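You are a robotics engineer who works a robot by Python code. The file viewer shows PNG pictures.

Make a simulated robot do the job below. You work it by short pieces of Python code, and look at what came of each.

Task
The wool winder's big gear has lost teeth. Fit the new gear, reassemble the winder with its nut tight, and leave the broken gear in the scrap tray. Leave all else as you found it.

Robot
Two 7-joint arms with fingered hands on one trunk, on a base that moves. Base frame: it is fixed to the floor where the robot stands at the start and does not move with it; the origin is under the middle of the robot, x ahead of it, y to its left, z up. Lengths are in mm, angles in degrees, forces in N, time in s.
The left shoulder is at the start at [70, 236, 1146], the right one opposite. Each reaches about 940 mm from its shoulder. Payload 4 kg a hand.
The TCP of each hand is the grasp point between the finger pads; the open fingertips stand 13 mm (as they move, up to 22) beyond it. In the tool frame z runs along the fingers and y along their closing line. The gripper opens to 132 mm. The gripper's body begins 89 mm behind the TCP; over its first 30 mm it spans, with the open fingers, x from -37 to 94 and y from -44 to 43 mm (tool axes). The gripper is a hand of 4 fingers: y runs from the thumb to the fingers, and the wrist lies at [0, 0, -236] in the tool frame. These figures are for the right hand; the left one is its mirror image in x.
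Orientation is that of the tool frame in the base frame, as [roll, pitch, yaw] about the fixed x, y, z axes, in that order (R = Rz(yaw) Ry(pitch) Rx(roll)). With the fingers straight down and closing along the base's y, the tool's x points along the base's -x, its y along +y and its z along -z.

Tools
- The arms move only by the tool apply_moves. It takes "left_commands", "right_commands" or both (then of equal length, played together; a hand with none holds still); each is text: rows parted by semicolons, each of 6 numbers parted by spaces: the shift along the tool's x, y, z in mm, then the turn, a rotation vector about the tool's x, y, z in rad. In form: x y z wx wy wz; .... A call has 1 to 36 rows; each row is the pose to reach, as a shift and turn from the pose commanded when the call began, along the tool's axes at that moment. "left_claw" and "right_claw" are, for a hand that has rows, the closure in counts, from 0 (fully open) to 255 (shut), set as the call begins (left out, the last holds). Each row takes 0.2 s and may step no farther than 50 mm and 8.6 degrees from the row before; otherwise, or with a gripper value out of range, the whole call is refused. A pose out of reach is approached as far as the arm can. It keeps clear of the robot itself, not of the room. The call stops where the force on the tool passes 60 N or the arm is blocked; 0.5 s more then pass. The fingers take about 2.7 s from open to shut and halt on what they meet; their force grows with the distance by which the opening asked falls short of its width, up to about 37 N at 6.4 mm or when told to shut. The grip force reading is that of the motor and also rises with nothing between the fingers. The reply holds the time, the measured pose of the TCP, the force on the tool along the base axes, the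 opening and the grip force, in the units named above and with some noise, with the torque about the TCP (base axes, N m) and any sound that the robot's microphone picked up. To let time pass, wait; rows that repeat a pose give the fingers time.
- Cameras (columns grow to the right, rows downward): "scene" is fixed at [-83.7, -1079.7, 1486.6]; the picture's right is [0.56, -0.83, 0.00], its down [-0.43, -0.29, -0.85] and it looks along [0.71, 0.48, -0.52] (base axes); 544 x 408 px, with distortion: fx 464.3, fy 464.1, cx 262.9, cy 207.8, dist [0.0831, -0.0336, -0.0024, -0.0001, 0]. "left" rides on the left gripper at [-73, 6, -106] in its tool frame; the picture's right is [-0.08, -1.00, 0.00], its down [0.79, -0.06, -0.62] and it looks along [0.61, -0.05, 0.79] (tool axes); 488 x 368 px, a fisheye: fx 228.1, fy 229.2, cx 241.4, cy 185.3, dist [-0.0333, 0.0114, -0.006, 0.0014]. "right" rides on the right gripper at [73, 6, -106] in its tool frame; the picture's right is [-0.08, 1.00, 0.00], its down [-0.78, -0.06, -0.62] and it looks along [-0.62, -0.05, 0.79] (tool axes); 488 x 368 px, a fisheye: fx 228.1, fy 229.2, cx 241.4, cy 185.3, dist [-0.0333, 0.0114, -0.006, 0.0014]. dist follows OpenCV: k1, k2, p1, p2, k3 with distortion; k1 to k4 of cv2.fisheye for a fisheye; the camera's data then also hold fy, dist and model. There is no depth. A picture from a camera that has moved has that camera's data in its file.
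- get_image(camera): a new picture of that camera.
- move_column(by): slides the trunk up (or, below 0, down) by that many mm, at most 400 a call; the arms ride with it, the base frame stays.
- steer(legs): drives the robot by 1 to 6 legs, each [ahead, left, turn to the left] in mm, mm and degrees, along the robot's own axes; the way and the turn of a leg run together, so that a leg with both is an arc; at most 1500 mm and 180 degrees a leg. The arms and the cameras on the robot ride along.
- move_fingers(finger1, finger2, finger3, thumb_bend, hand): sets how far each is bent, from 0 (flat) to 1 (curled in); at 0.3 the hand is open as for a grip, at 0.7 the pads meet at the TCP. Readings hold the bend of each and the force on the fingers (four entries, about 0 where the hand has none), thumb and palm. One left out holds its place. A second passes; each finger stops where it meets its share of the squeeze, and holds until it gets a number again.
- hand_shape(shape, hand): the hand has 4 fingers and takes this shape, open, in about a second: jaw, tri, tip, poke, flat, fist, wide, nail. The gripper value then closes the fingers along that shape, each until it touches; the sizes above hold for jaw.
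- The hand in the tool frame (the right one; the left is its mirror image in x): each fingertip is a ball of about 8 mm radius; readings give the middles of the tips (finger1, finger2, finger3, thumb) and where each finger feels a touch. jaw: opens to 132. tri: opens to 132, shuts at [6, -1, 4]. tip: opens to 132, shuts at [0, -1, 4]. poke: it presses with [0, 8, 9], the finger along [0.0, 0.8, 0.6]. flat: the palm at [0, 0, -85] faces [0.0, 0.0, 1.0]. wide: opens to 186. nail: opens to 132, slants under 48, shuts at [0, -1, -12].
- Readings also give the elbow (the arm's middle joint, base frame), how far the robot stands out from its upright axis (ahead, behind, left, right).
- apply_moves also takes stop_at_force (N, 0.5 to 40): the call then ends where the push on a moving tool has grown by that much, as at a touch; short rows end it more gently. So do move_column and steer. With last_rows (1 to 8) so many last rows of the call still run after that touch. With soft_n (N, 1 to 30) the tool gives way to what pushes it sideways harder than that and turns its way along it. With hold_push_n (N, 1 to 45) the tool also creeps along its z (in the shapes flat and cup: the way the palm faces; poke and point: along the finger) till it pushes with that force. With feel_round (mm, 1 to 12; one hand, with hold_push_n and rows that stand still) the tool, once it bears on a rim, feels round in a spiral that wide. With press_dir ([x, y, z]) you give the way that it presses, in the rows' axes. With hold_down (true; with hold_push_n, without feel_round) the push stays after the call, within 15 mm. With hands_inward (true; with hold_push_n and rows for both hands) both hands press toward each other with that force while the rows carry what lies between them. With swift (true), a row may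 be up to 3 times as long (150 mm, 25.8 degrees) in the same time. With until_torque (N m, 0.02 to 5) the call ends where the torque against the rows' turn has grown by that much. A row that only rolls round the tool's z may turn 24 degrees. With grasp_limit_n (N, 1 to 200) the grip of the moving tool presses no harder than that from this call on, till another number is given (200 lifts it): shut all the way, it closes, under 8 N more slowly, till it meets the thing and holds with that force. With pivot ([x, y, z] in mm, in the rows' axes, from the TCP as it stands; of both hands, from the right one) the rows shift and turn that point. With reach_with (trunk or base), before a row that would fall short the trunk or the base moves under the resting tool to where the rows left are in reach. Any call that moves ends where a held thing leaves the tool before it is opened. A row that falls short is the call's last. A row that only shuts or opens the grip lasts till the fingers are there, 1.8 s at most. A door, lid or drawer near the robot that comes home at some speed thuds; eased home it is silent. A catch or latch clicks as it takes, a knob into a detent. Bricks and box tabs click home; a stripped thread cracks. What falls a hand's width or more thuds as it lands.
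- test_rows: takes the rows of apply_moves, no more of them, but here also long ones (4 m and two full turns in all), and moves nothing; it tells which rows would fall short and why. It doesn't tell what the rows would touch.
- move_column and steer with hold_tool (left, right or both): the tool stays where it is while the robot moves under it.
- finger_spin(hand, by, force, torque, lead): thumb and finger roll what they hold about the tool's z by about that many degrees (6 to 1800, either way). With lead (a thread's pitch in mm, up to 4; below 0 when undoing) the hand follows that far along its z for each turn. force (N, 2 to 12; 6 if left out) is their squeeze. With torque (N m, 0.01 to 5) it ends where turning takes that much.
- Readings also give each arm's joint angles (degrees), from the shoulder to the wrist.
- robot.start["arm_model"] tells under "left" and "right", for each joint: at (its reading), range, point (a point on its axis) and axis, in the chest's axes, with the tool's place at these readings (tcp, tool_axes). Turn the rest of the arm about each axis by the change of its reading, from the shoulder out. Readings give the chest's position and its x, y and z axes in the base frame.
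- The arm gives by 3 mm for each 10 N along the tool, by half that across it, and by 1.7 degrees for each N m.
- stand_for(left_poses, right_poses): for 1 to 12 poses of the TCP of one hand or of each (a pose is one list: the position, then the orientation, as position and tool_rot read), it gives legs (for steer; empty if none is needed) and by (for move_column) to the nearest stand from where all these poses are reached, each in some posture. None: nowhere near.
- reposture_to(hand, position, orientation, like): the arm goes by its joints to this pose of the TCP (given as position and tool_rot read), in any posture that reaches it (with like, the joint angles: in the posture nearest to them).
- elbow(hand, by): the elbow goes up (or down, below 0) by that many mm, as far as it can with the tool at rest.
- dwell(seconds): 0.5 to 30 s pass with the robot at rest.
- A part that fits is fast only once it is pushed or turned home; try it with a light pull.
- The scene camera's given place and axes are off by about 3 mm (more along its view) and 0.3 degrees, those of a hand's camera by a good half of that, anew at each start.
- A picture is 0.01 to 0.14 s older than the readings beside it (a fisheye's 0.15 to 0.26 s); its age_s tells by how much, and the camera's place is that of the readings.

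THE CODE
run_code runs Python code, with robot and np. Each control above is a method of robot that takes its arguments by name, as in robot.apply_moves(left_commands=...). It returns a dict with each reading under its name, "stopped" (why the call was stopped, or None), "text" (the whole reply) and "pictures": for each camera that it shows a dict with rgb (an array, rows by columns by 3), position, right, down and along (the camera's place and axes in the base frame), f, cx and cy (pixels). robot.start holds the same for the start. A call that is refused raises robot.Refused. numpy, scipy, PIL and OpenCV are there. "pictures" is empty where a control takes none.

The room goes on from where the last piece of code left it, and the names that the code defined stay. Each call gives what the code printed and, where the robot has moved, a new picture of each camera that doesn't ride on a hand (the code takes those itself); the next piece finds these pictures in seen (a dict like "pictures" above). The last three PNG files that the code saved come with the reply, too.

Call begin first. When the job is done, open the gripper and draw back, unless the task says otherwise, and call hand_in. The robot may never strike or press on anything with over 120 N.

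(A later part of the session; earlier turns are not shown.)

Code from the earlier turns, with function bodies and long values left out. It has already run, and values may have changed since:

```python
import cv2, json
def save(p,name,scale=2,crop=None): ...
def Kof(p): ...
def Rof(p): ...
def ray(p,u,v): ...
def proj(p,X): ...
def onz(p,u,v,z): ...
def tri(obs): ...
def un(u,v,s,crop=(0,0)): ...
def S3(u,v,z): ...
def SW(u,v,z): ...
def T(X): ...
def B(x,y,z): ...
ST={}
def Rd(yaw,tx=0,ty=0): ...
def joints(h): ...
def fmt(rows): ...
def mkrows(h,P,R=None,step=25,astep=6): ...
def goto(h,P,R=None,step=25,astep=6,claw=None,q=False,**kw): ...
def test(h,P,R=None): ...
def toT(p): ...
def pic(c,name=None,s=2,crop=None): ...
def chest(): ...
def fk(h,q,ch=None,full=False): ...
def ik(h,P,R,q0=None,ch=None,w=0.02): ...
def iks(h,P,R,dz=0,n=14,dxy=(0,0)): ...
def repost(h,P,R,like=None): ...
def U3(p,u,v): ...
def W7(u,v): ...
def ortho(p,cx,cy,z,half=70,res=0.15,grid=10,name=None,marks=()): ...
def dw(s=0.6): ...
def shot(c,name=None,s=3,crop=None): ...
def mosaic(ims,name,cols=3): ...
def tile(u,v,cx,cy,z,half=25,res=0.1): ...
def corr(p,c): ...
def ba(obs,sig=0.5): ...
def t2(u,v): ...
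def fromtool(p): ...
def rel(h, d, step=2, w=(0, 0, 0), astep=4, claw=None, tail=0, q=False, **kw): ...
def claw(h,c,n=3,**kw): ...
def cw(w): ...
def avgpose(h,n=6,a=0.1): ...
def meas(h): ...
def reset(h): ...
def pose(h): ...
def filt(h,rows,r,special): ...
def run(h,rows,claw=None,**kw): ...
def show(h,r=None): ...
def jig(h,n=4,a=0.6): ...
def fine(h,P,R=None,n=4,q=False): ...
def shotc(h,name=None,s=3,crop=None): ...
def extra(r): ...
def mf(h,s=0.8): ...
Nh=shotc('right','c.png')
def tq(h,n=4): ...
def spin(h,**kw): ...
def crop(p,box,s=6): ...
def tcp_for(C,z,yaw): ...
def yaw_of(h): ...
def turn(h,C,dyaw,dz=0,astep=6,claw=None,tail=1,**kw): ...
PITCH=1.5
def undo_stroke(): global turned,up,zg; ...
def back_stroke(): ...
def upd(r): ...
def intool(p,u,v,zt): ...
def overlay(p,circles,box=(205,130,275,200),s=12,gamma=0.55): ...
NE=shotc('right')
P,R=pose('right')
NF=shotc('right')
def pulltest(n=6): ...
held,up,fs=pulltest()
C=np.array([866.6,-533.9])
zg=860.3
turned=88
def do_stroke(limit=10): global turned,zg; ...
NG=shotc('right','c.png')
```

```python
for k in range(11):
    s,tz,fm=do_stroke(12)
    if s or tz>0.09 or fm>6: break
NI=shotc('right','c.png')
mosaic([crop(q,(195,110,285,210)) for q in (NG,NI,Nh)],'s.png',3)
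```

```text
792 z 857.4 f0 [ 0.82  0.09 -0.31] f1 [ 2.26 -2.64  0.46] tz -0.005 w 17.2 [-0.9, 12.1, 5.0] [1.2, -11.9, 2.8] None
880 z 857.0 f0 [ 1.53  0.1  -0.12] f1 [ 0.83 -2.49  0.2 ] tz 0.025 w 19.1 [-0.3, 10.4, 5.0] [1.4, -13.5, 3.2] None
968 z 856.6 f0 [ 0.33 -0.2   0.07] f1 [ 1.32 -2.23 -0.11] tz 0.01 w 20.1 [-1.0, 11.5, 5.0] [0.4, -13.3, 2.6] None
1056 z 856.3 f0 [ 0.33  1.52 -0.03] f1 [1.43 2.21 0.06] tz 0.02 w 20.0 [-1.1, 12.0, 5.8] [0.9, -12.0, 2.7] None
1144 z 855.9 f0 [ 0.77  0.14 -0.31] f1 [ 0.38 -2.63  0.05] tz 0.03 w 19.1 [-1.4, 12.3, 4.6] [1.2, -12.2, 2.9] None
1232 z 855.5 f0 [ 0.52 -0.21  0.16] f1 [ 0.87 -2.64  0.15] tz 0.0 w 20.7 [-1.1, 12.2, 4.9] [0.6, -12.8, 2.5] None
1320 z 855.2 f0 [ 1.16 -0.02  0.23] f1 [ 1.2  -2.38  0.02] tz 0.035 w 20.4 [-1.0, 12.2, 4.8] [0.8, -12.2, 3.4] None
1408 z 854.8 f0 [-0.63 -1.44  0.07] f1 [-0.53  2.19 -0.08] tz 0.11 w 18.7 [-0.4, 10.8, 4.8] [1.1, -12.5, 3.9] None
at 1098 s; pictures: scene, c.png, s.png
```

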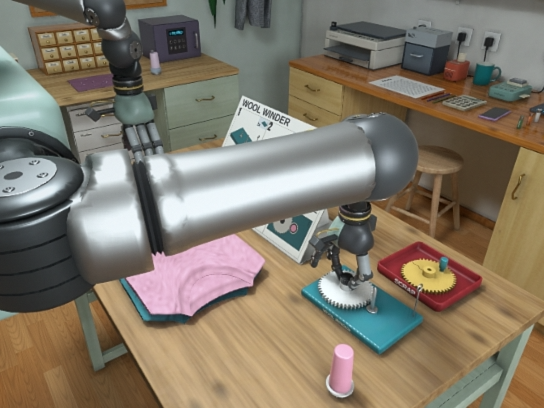

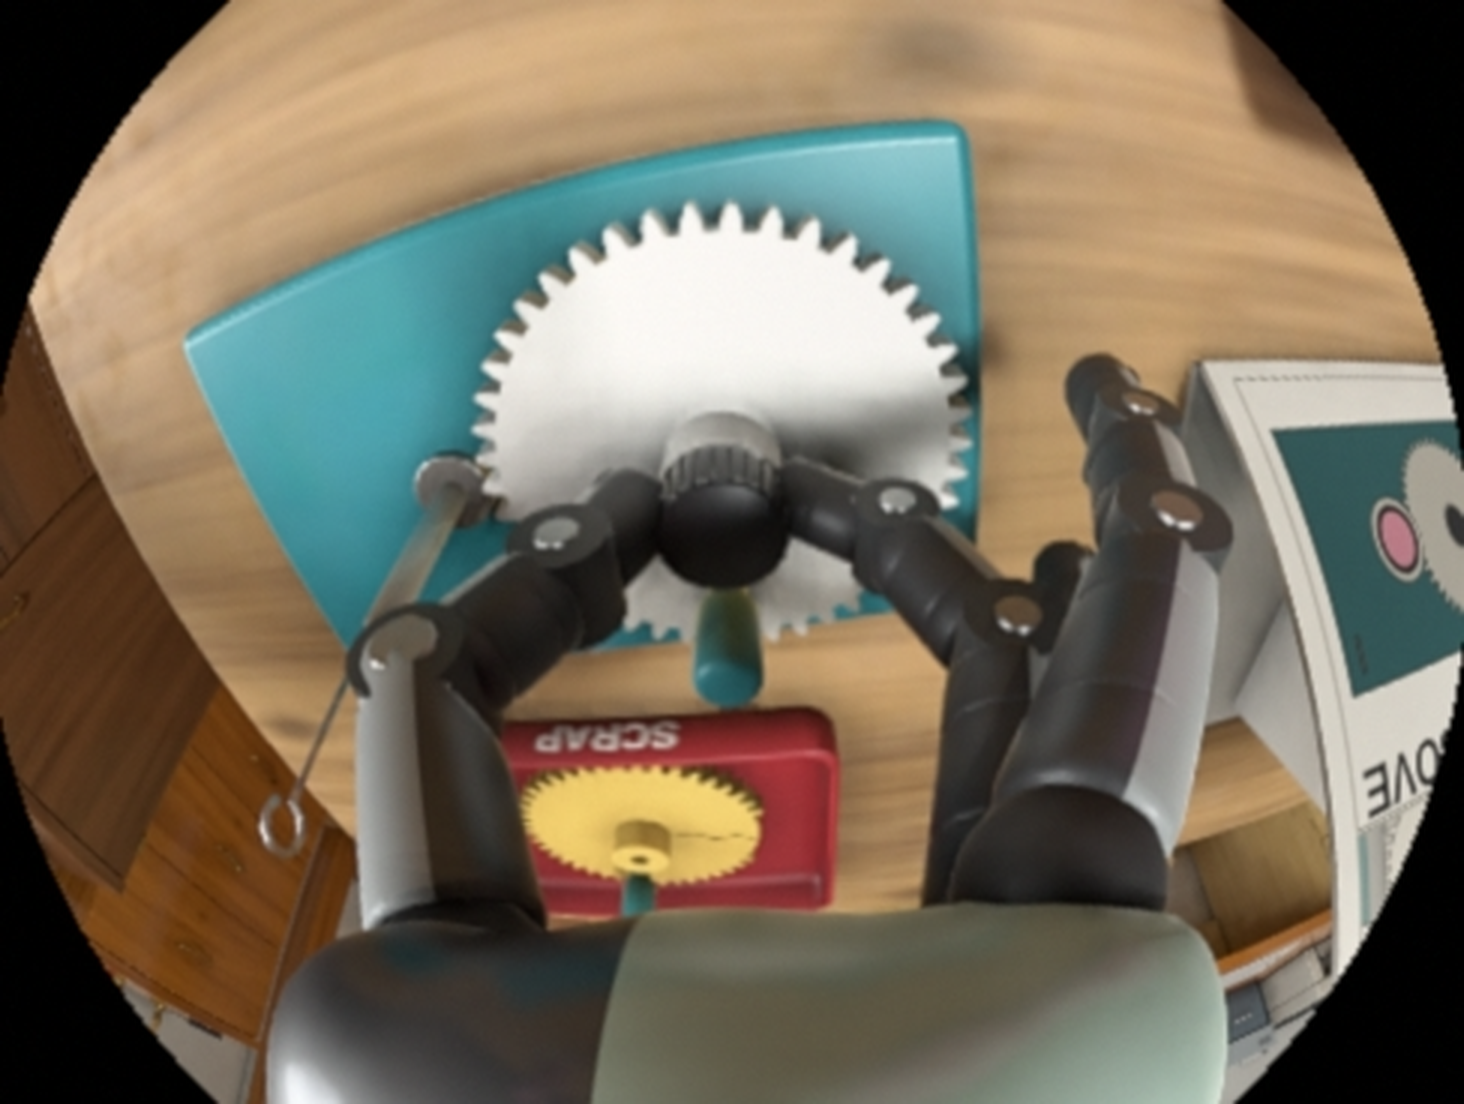

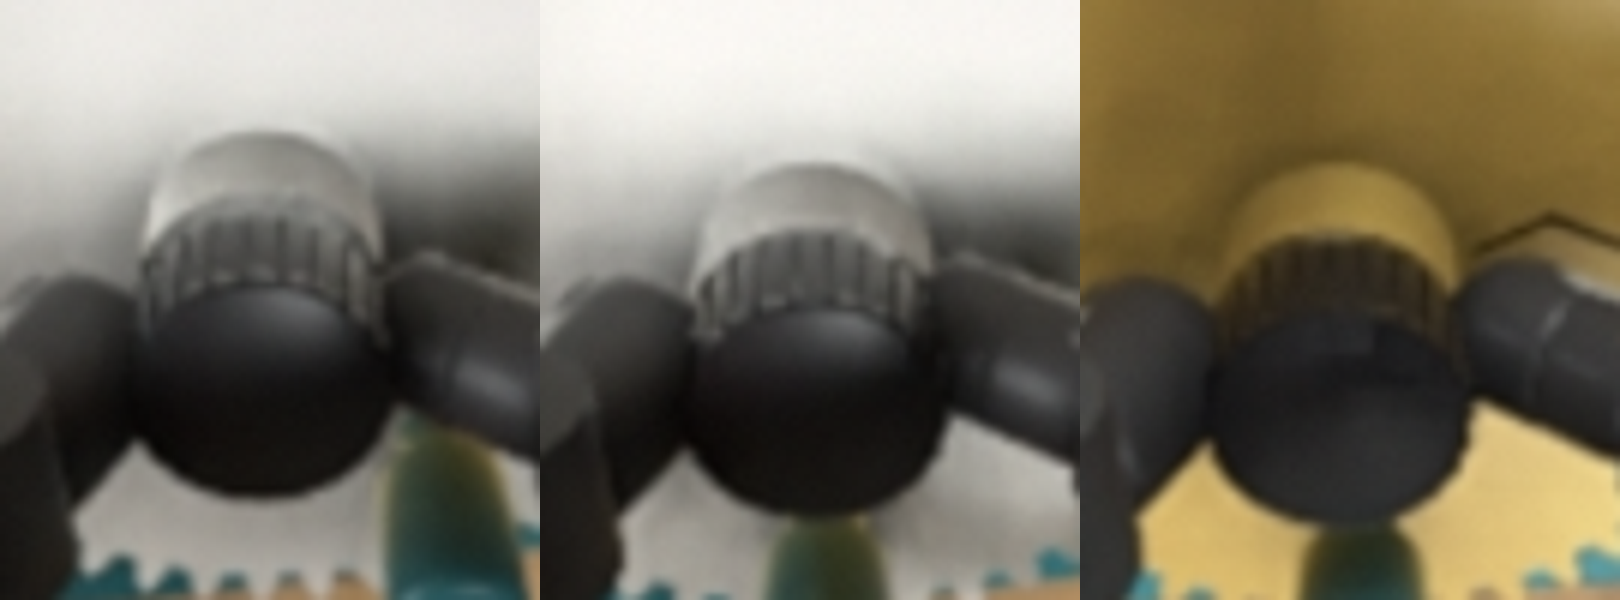

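```python
claw('right',cw(33),n=3)
turn('right',C,218-yaw_of('right'),0,astep=6,stop_at_force=4); C=np.array([866.6,-533.8]); P,R=tcp_for(C,855.2,218); goto('right',P,R,q=True,step=2)
B0=shotc('right')
claw('right',255,n=5,grasp_limit_n=28); print(tq('right',3),ST['right_touch'],ST['right_gripper_force'])
for i in range(22):
    r=turn('right',C,-3,0,astep=1); t,f=tq('right',3); print(round(yaw_of('right')),'tq',t.round(3),'F',f,ST['right_gripper_force'],ST['right_touch'][1],ST['right_touch'][3],r['stopped'])
    if abs(t[2])>0.33 or r['stopped'] or np.linalg.norm(f)>9: break
B1=shotc('right','c.png')
mosaic([ortho(q,866,-570,820,half=120,res=0.375,grid=20) for q in (B0,B1)],'s.png',2)
```

```text
(array([0.03, 0.  , 0.13]), array([ 1.17, -2.44,  0.1 ])) [None, [-0.9, 12.1, 4.7], None, [1.0, -13.1, 3.4]] 27.9
215 tq [0.01 0.01 0.13] F [ 2.56 -4.57 -0.17] 28.3 [-1.3, 12.7, 5.2] [1.0, -13.1, 2.9] None
212 tq [-0.    0.01  0.17] F [ 0.6  -4.03 -0.05] 28.1 [-0.9, 11.6, 5.6] [0.6, -12.9, 3.0] None
209 tq [-0.01  0.01  0.17] F [ 1.59 -4.76  0.09] 28.1 [-1.0, 12.1, 3.5] [-0.4, -12.9, 2.6] None
206 tq [0.01 0.02 0.17] F [ 1.28 -4.67  0.01] 28.2 [-1.2, 12.5, 3.7] [-0.9, -12.6, 3.3] None
203 tq [-0.03  0.03  0.04] F [-2.72 -5.09  0.09] 27.6 [-1.3, 12.5, 3.9] [-2.1, -13.0, 2.9] None
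200 tq [0.03 0.02 0.1 ] F [-3.07 -4.14 -0.08] 27.8 [-2.2, 12.6, 3.9] [-2.0, -12.0, 3.2] None
197 tq [0.01 0.03 0.16] F [-4.5  -3.47 -0.01] 27.9 [-1.8, 12.1, 4.1] [-1.2, -11.7, 3.9] None
194 tq [-0.    0.04  0.19] F [-5.58 -3.19 -0.1 ] 27.4 [-2.4, 12.0, 4.4] [-1.4, -12.2, 2.7] None
191 tq [0.   0.04 0.12] F [-6.14 -4.08  0.13] 28.1 [-1.2, 12.2, 3.4] [-1.1, -12.1, 2.7] None
188 tq [0.03 0.04 0.07] F [-4.86 -2.77 -0.08] 27.8 [0.3, 11.5, 3.5] [-0.1, -12.2, 2.5] None
185 tq [0.03 0.03 0.12] F [-4.31 -2.62  0.04] 28.2 [0.8, 11.8, 4.3] [0.3, -11.9, 3.0] None
182 tq [0.04 0.01 0.18] F [-2.59 -3.13 -0.06] 28.0 [0.1, 10.3, 4.4] [0.2, -11.5, 2.5] None
179 tq [0.06 0.05 0.2 ] F [-2.14 -0.44 -0.25] 27.8 [0.0, 12.0, 3.8] [-0.1, -12.3, 2.8] None
176 tq [0.05 0.03 0.22] F [-2.38 -3.08  0.11] 27.7 [-0.1, 12.3, 3.4] [0.3, -11.8, 2.8] None
173 tq [0.04 0.01 0.24] F [ 0.08 -1.78  0.02] 28.5 [0.0, 11.8, 3.8] [0.2, -12.0, 3.1] None
170 tq [0.2  0.02 0.15] F [ 0.18 -3.54  0.08] 28.2 [-0.2, 13.2, 9.8] [0.0, -11.2, 2.7] None
167 tq [ 0.19 -0.03  0.19] F [ 0.67 -4.7   0.02] 28.1 [-0.6, 13.6, 9.0] [0.9, -11.8, 3.8] None
164 tq [ 0.17 -0.02  0.28] F [ 0.82 -5.11  0.37] 28.1 [-0.6, 12.9, 9.2] [0.9, -13.0, 2.9] None
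161 tq [ 0.17 -0.05  0.28] F [ 2.33 -6.42 -0.1 ] 27.6 [-0.2, 13.6, 8.7] [0.9, -12.4, 2.3] None
158 tq [ 0.17 -0.06  0.29] F [ 1.13 -5.1   0.07] 27.7 [-0.1, 13.0, 7.7] [0.3, -11.2, 3.0] None
155 tq [ 0.11 -0.07  0.33] F [ 2.54 -5.77  0.09] 28.0 [-0.3, 12.9, 6.8] [0.4, -11.7, 3.2] None
at 1159 s; pictures: scene, c.png, s.png
```

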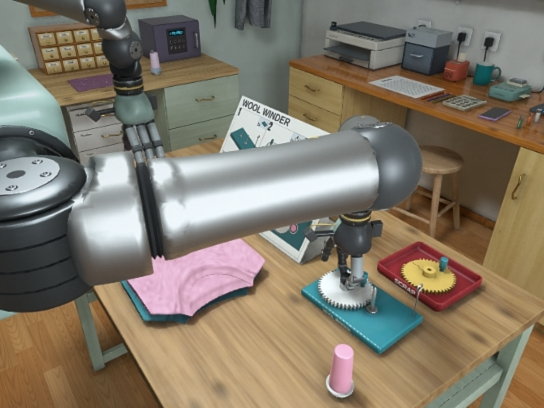

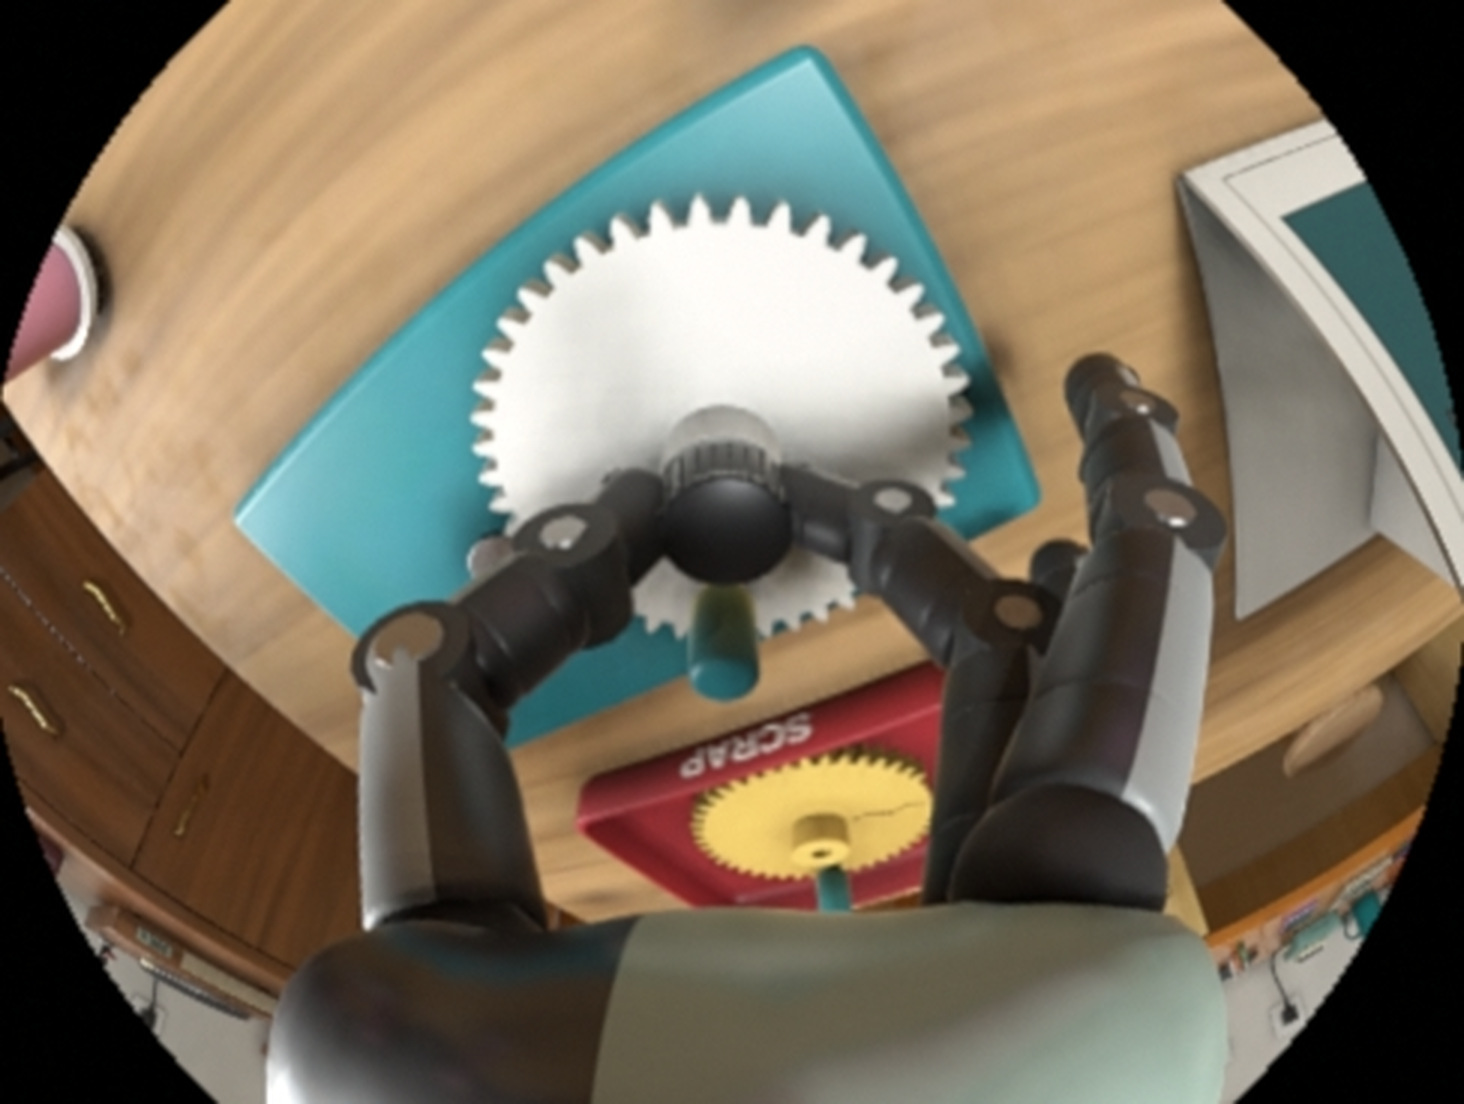

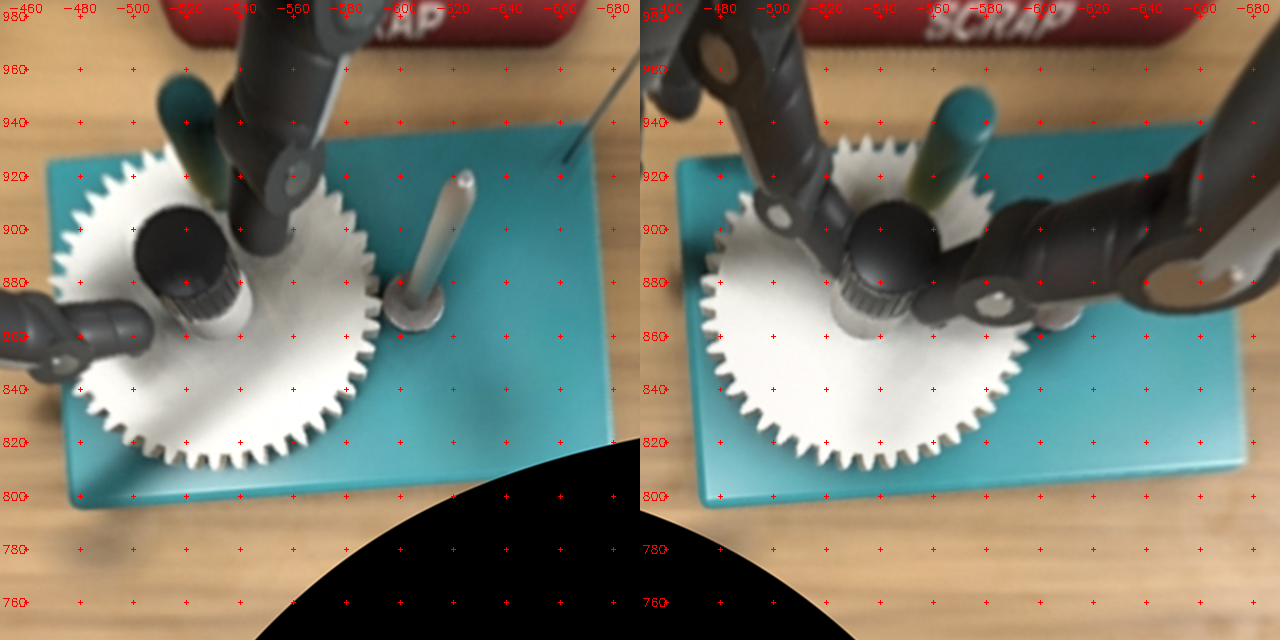

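```python
claw('right',cw(34),n=4); print(mf('right'))
C=np.array([866.5,-534.3])
rel('right',[0,0,1.6],q=True)
turn('right',C,200-yaw_of('right'),0,astep=6,stop_at_force=4); jig('right',6); P,R=tcp_for(C,856.8,200); goto('right',P,R,step=2)
K0=shotc('right')
claw('right',255,n=5,grasp_limit_n=28); t,f=tq('right',3); print(t,f,ST['right_touch'],ST['right_gripper_force'])
def relieve(f,g=0.12):
    global C
    d=np.array([f[0],f[1],0])*g
    if np.linalg.norm(d)>0.2: rel('right',d,q=True,tail=1); C=C+d[:2]
for i in range(17):
    relieve(f)
    r=turn('right',C,-3,0,astep=1); t,f=tq('right',3); print(round(yaw_of('right')),'tq',t.round(3),'F',f,ST['right_gripper_force'],ST['right_touch'][1],ST['right_touch'][3],r['stopped'])
    if abs(t[2])>0.35 or r['stopped'] or np.linalg.norm(f)>9: break
print(C)
K1=shotc('right','c.png')
mosaic([ortho(q,866,-570,820,half=120,res=0.375,grid=20) for q in (K0,K1)],'s.png',2)
```

```text
[-0.17  0.19 -0.03]
right est [ 866.1  -533.31  856.77] meas [ 866.2  -534.39  856.5 ] rpy [ 179.8    0.1 -160.2] F [ 0.09  0.04 -0.3 ] tq [0.05 0.02 0.  ] w 33.7 gf 0.1 | stop: None
[0.02 0.03 0.2 ] [ 0.04 -0.62  0.42] [None, [-0.8, 13.6, 4.0], None, [2.0, -12.1, 3.2]] 27.4
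197 tq [0.03 0.02 0.24] F [ 0.52 -1.91 -0.01] 28.2 [-1.0, 13.1, 4.1] [0.9, -11.5, 3.5] None
194 tq [0.03 0.04 0.22] F [-2.62 -0.87  0.27] 28.1 [-2.0, 13.6, 4.8] [-1.0, -11.5, 3.0] None
191 tq [0.04 0.03 0.07] F [-6.13 -1.08 -0.12] 27.5 [-1.6, 13.1, 3.8] [-2.0, -12.5, 3.0] None
188 tq [0.04 0.03 0.12] F [-6.08 -0.68 -0.01] 27.9 [-1.5, 12.6, 3.2] [-2.2, -12.1, 1.6] None
185 tq [0.05 0.03 0.17] F [-5.71 -0.41 -0.02] 27.7 [-1.6, 13.4, 3.7] [-2.2, -10.8, 2.7] None
182 tq [0.06 0.04 0.2 ] F [-5.45  0.26 -0.21] 28.6 [-1.7, 13.2, 4.3] [0.2, -11.0, 2.2] None
179 tq [0.05 0.04 0.24] F [-6.88 -1.57 -0.05] 28.0 [-4.0, 11.6, 3.5] [-1.1, -11.1, 1.9] None
176 tq [0.05 0.05 0.31] F [-7.05  0.16 -0.13] 28.9 [-2.8, 12.2, 3.9] [-1.0, -9.9, 1.7] None
174 tq [0.04 0.03 0.3 ] F [-5.43 -0.13  0.68] 27.9 [-2.7, 11.9, 4.1] [-0.1, -10.9, 2.1] None
Traceback (most recent call last):
  File "code79", line 14, in <module>
    r=turn('right',C,-3,0,astep=1); t,f=tq('right',3); print(round(yaw_of('right')),'tq',t.round(3),'F',f,ST['right_gripper_force'],ST['right_touch'][1],ST['right_touch'][3],r['stopped'])
                                                                                                                                    ~~~~~~~~~~~~~~~~~^^^
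TypeError: 'NoneType' object is not subscriptable
at 1203 s; pictures: scene
```

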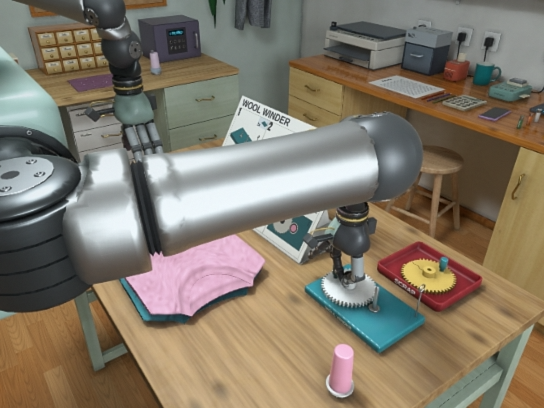

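```python
print(r['text'][-900:]); show('right'); print(ST['right_fingertips'],t,f,C)
K1=shotc('right','c.png')
mosaic([ortho(q,866,-570,820,half=120,res=0.375,grid=20) for q in (K0,K1)],'s.png',2)
```

```text
.6, -137.4, 137.8, -77.6, 19.3, 65.1]
left_elbow: [454.1, -41.2, 1388.2]
right_position: [616.6, -800.4, 855.7]
right_tool_rot: [179.5, -0.1, 149.5]
right_contact_force: [-7.1, 4.3, 0.1]
right_torque: [0.0, 0.03, -0.01]
right_gripper_width: 10.1
right_gripper_force: 27.8
right_shape: tip
right_bend: [0.27, 0.74, 0.26, 0.68]
right_finger forces: [0.0, 0.2, 0.0, 0.0, 0.0, 0.0]
right_fingertips: [[22.9, 77.6, 4.3], [-0.1, 0.8, -0.8], [-23.5, 78.6, 3.8], [0.2, -6.6, -1.3]]
right_joint angles: [93.2, 17.6, -112.5, 74.5, -69.5, 8.9, 67.9]
right_elbow: [370.0, -915.6, 1260.6]
right joints allow a turn about the tool's z of: [110.0, -260.0]
trunk travel left (down, up): [-733.0, 207.0]
robot x, y, heading: [92.9, -480.7, -20.4]
stands out: [655.0, 288.0, 617.0, 393.0]
chest position: [97.1, -479.9, 1254.3]
chest axes: [[0.9366, -0.3505, -0.0025], [0.3505, 0.9366, -0.0014], [0.0028, 0.0005, 1.0]]
right est [ 860.65 -534.08  856.45] meas [ 856.55 -534.26  855.  ] rpy [179.5  -0.1 170. ] F [-7.37  2.58  0.1 ] tq [-0.   -0.04  0.05] w 2.5 gf 0.0 | stop: None
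[[22.8, 91.3, -2.8], [-0.4, 0.3, 2.0], [-23.2, 91.3, -5.3], [1.0, -7.4, 0.8]] [ 0.01 -0.02  0.04] [-7.87  1.9   0.98] [ 861.12 -535.05]
at 1203 s; pictures: scene, c.png, s.png
```

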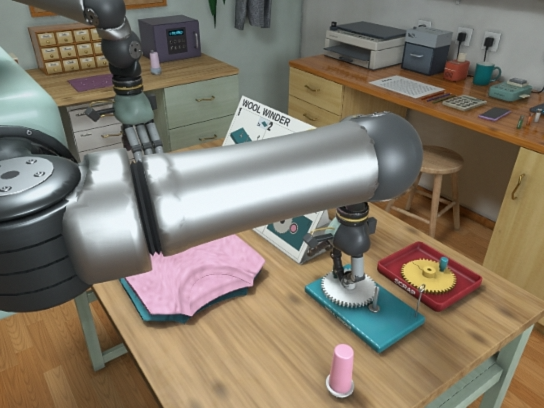

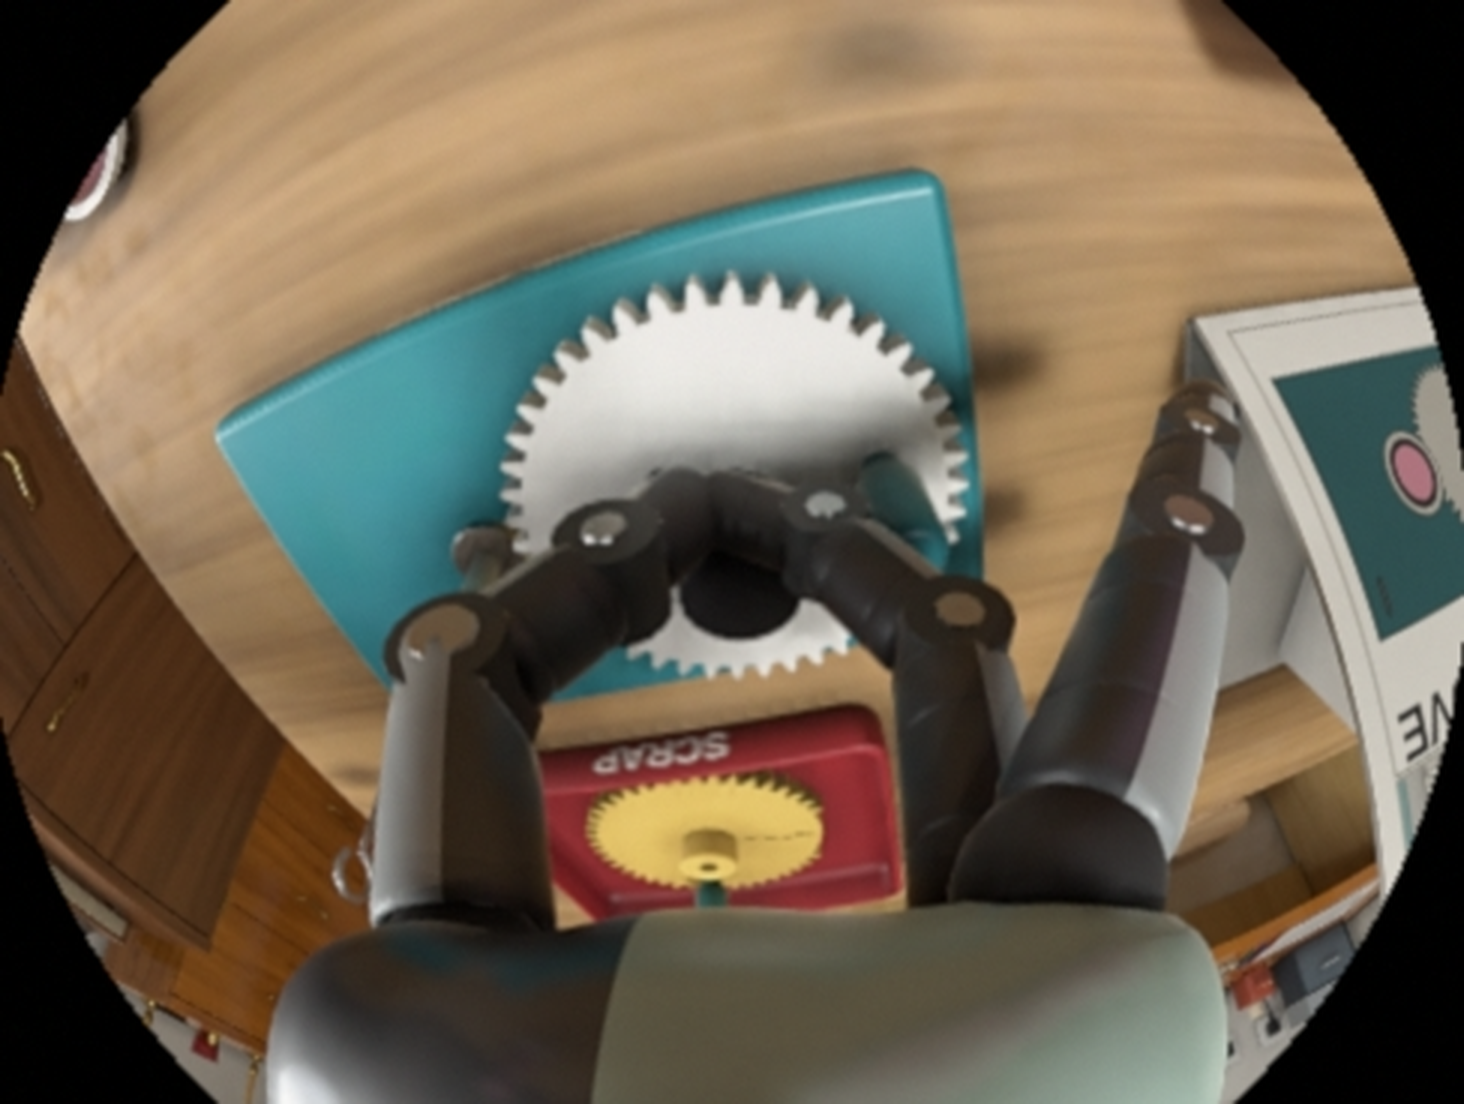

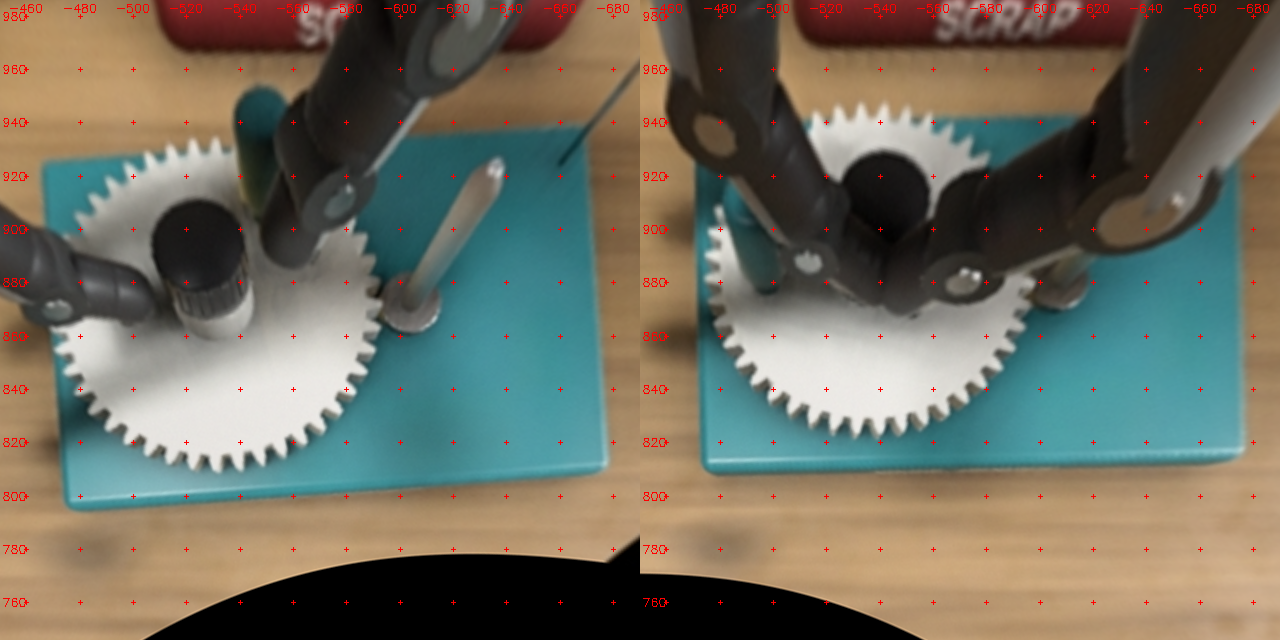

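```python
reset('right')
rel('right',[-6,0,0],step=1.5,tail=1); print(mf('right'))
rel('right',[0,0,45],step=4,stop_at_force=5,tail=1); print(mf('right'))
claw('right',cw(40),n=4)
goto('right',[877,-536,905],Rd(180),q=True); jig('right',6); M=[shotc('right','c.png')]
goto('right',[877,-536,905],Rd(270),q=True); jig('right',6); M.append(shotc('right'))
mosaic([ortho(q,877,-535,861,half=20,res=0.1) for q in M]+[ortho(q,877,-570,820,half=120,res=0.6,grid=40) for q in M],'s.png',4)
```

```text
right est [ 854.46 -533.55  857.3 ] meas [ 854.46 -533.55  857.3 ] rpy [179.6   0.  169.9] F [-0.51  0.23 -0.8 ] tq [0.02 0.02 0.  ] w 0.0 gf 28.1 | stop: stopped in row 5 (right hand): the held thing left the tool; the commanded pose is now the measured one
[0.02 0.01 0.29]
right est [ 854.83 -534.67  901.84] meas [ 855.18 -535.74  901.4 ] rpy [179.5   0.  169.9] F [ 0.33 -0.3  -0.5 ] tq [-0.04  0.03  0.  ] w 0.0 gf 28.1 | stop: None
[-0.14 -0.08 -0.13]
at 1224 s; pictures: scene, c.png, s.png
```

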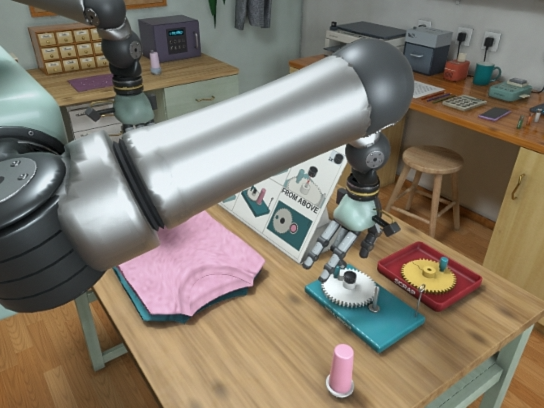

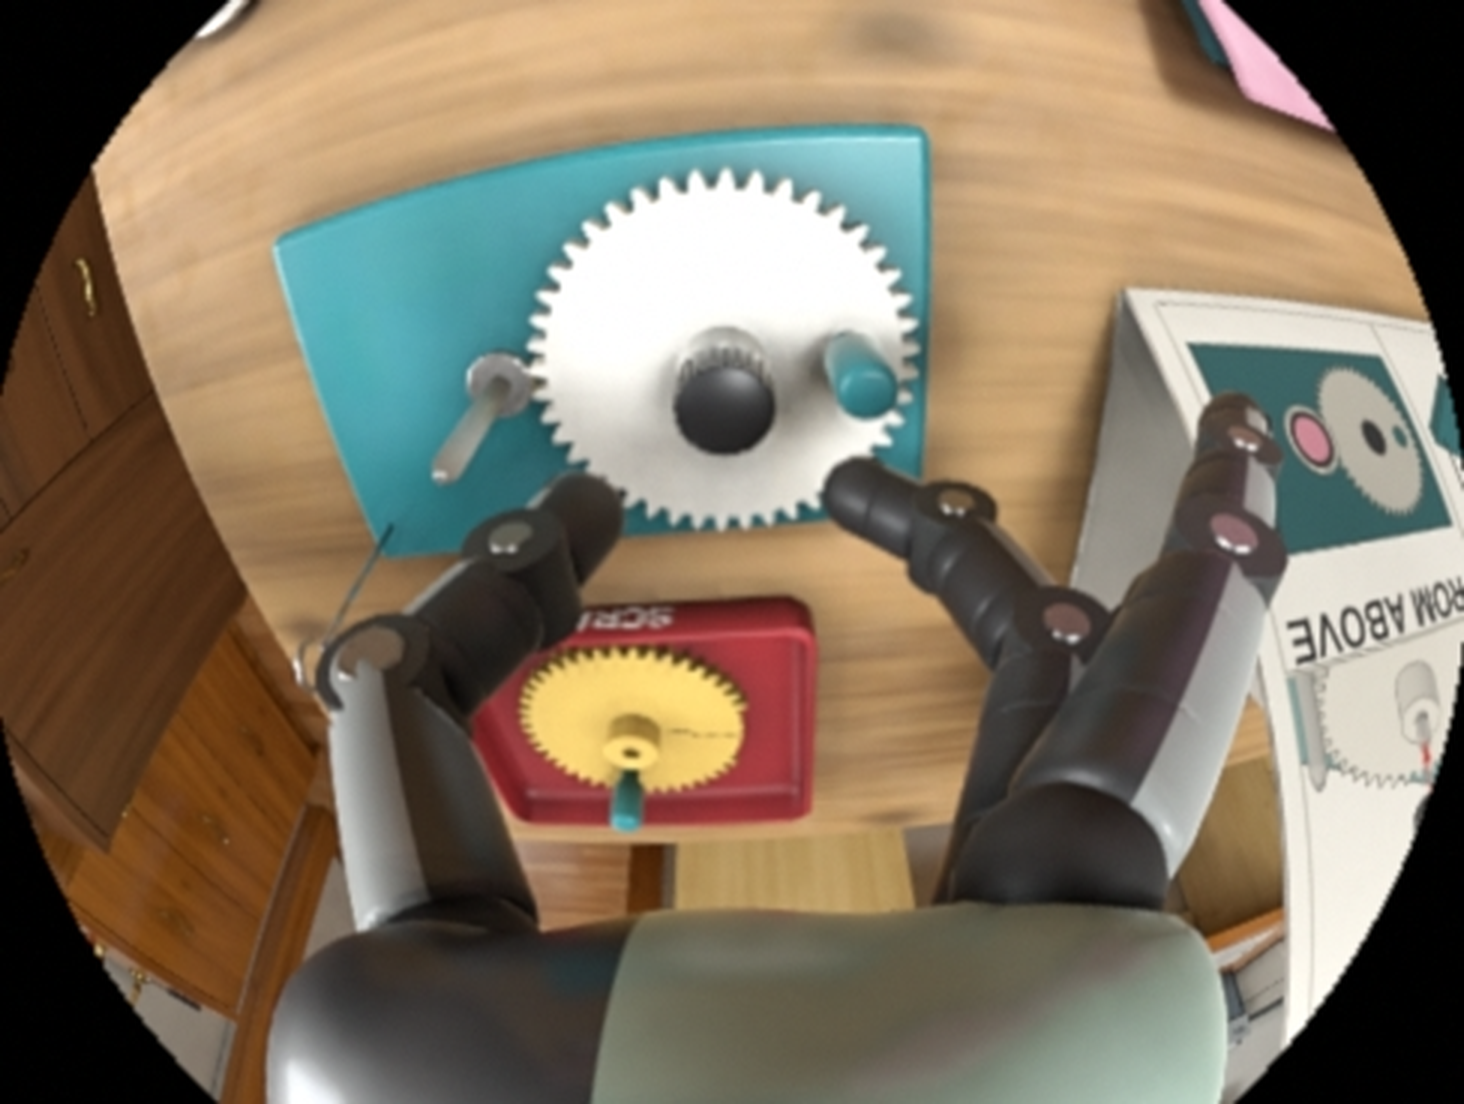

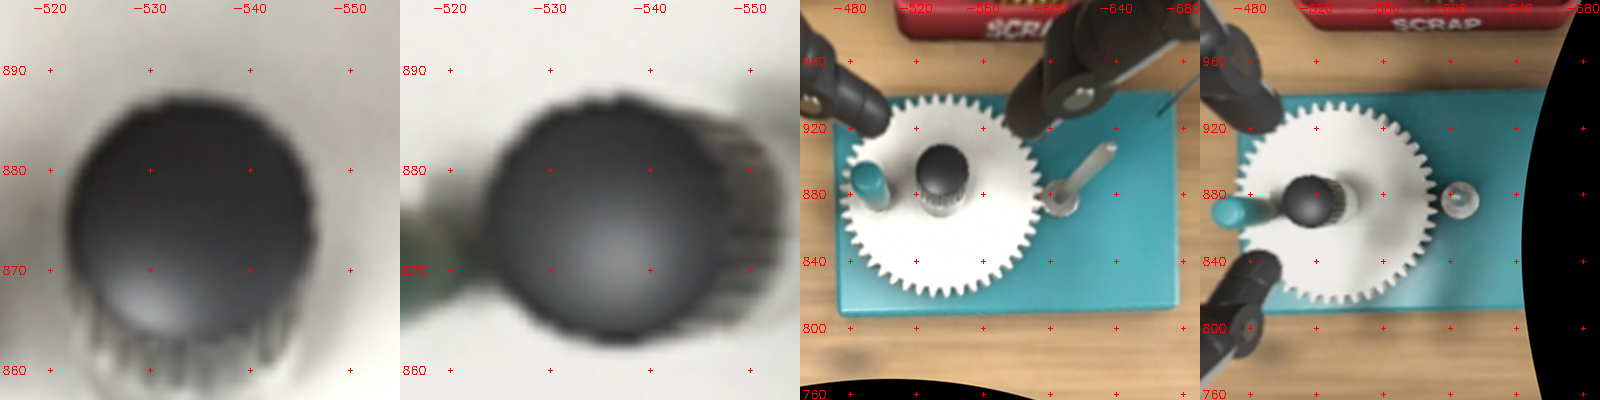

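```python
C=np.array([875.2,-535.0])
P,R=tcp_for(C,875,295); goto('right',P,R,step=6,claw=cw(34),q=True); jig('right',6)
P,R=tcp_for(C,855.6,295); goto('right',P,R,step=2,stop_at_force=3)
def unwrap(p,C,z0=846,z1=860,rad=12.0,span=70):
    P,R=p['tool']; a0=np.degrees(np.arctan2(R[1,0],R[0,0]))%360
    a=np.arange(150,420,0.25); zz=np.arange(z1,z0,-0.2)
    A,Z=np.meshgrid(np.radians(a),zz); X=np.stack([C[0]+rad*np.cos(A).ravel(),C[1]+rad*np.sin(A).ravel(),Z.ravel()],1)
    uv=proj(p,X).astype(np.float32); im=cv2.remap(p['rgb'].astype(np.uint8),uv[:,0].reshape(A.shape),uv[:,1].reshape(A.shape),cv2.INTER_CUBIC)
    im[:,np.abs(a-a0)>span]=0; return im
KS=[shotc('right')]
claw('right',255,n=5,grasp_limit_n=26); t,f=tq('right',3); print(t,f,ST['right_touch'],ST['right_gripper_force'])
KS.append(shotc('right'))
for i in range(20):
    r=turn('right',C,-2.5,0,astep=1); t,f=tq('right',3); print(round(yaw_of('right')),'tq',t.round(3),'F',f,ST['right_gripper_force'],ST['right_touch'],r['stopped'])
    if i%2: KS.append(shotc('right'))
    if abs(t[2])>0.35 or r['stopped'] or np.linalg.norm(f)>5.2: break
KS.append(shotc('right'))
mosaic([unwrap(q,C) for q in KS],'s.png',1)
save(KS[-1],'c.png',3)
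```

```text
right est [ 874.01 -535.37  855.6 ] meas [ 873.23 -534.33  855.6 ] rpy [-179.9   -0.2  -65.2] F [-0.15 -0.16  0.3 ] tq [ 0.01  0.05 -0.01] w 33.3 gf 0.1 | stop: None
[-0.03  0.04  0.06] [ 1.6   0.73 -0.04] [None, [-0.6, 10.9, 3.8], None, [0.9, -11.4, 3.0]] 26.8
293 tq [-0.01  0.04  0.17] F [2.48 3.34 0.16] 26.2 [None, [-0.9, 11.9, 3.8], None, [0.9, -12.2, 3.3]] None
290 tq [-0.02  0.03  0.29] F [ 1.72  3.45 -0.1 ] 25.8 [None, [-1.5, 12.0, 4.3], None, [1.1, -11.6, 3.6]] None
288 tq [-0.04  0.03  0.41] F [ 0.14  2.98 -0.13] 25.8 [None, [-1.3, 12.4, 3.6], None, [1.3, -12.3, 3.0]] None
at 1244 s; pictures: scene, s.png, c.png
```

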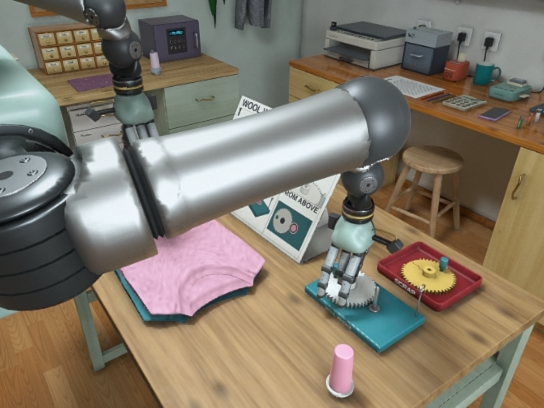

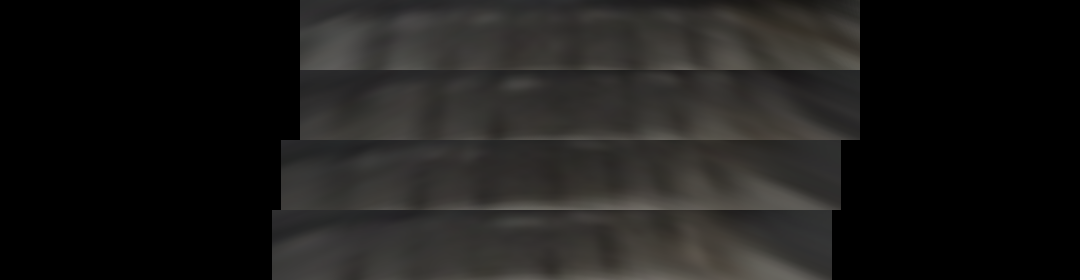

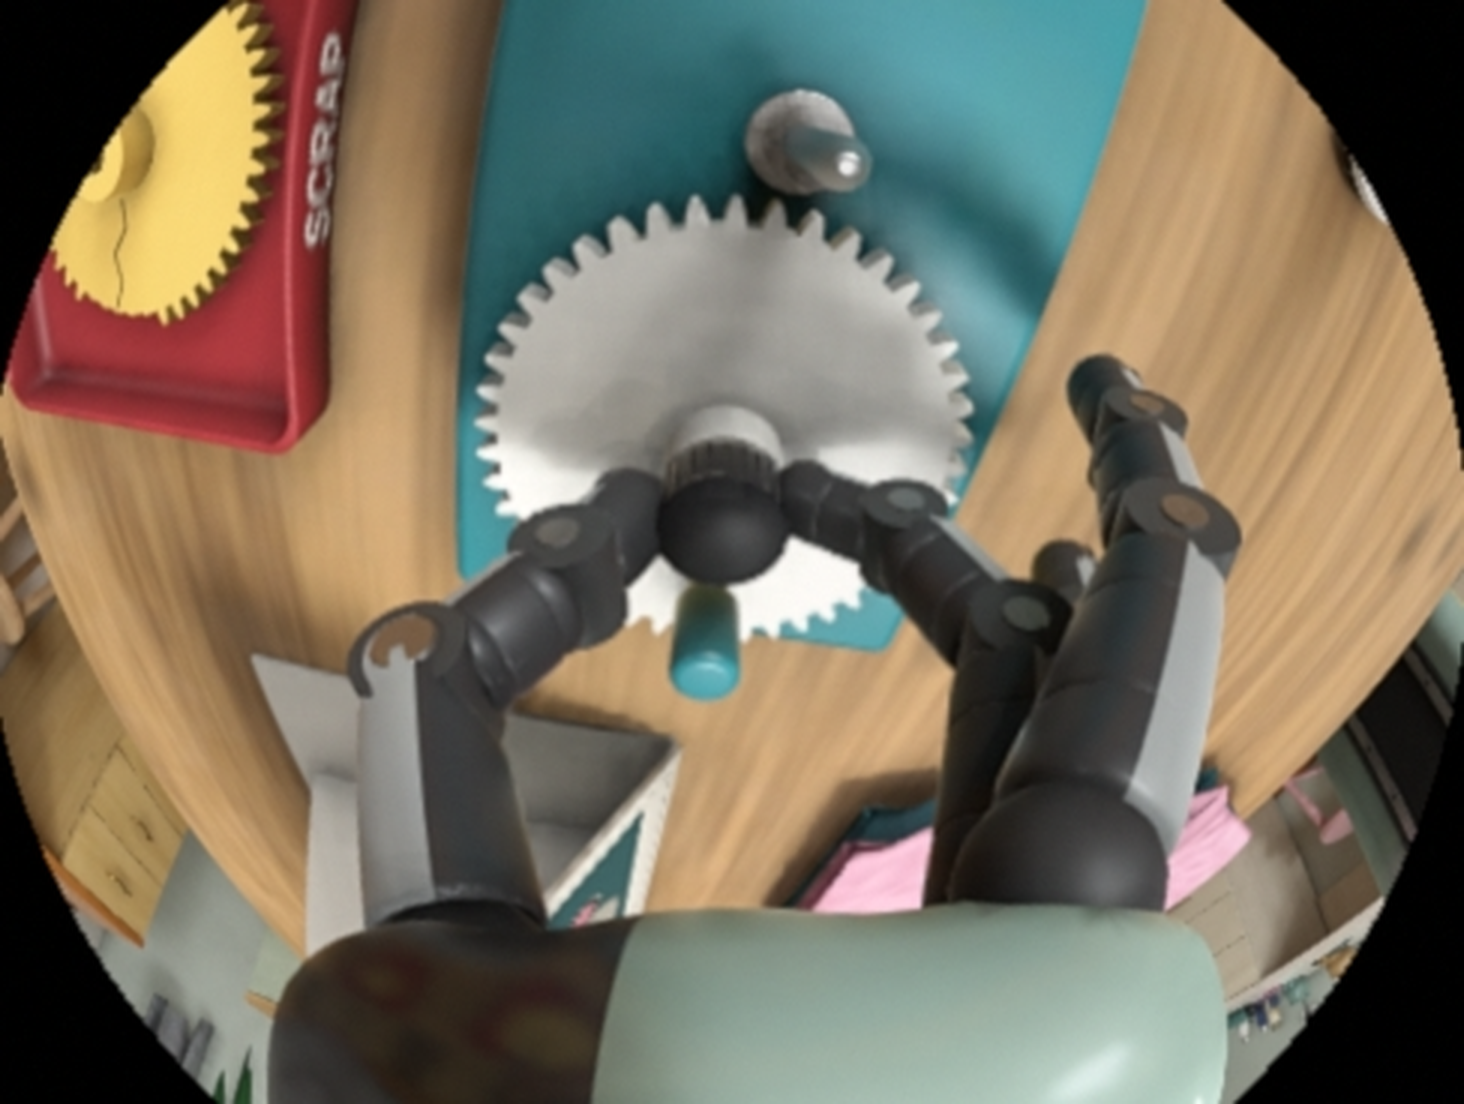

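```python
turn('right',C,5,0,astep=1); print(tq('right',2))
claw('right',cw(36),n=4); print(mf('right'))
rel('right',[0,0,30],step=4,stop_at_force=4,q=True); rel('right',[0,0,35],step=8,q=True)
goto('right',[877,-560,925],Rd(270),q=True); jig('right',6); Q=[shotc('right')]
goto('right',[877,-606,925],Rd(180),q=True); jig('right',6); Q.append(shotc('right','c.png'))
goto('right',[780,-650,965],Rd(180),q=True,claw=cw(65))
goto('right',[700,-689,935],Rd(180),q=True); jig('right',6); Q.append(shotc('right')); show('right')
mosaic([ortho(q,877,-605,823,half=20,res=0.1,marks=[(877,-605.3,11)]) for q in Q[:2]]+[ortho(Q[2],700,-690,895,half=20,res=0.1,marks=[(700,-690,15.2)]),ortho(Q[1],877,-605,876,half=20,res=0.1)],'s.png',4)
```

```text
(array([-0.02,  0.04,  0.15]), array([ 1.91,  3.81, -0.13]))
[ 0.11  0.15 -0.29]
right est [ 701.25 -688.77  934.71] meas [ 703.24 -688.74  934.3 ] rpy [179.9   0.  180. ] F [0.05 0.44 0.  ] tq [ 0.   -0.01  0.  ] w 63.8 gf 0.1 | stop: None
at 1273 s; pictures: scene, c.png, s.png
```

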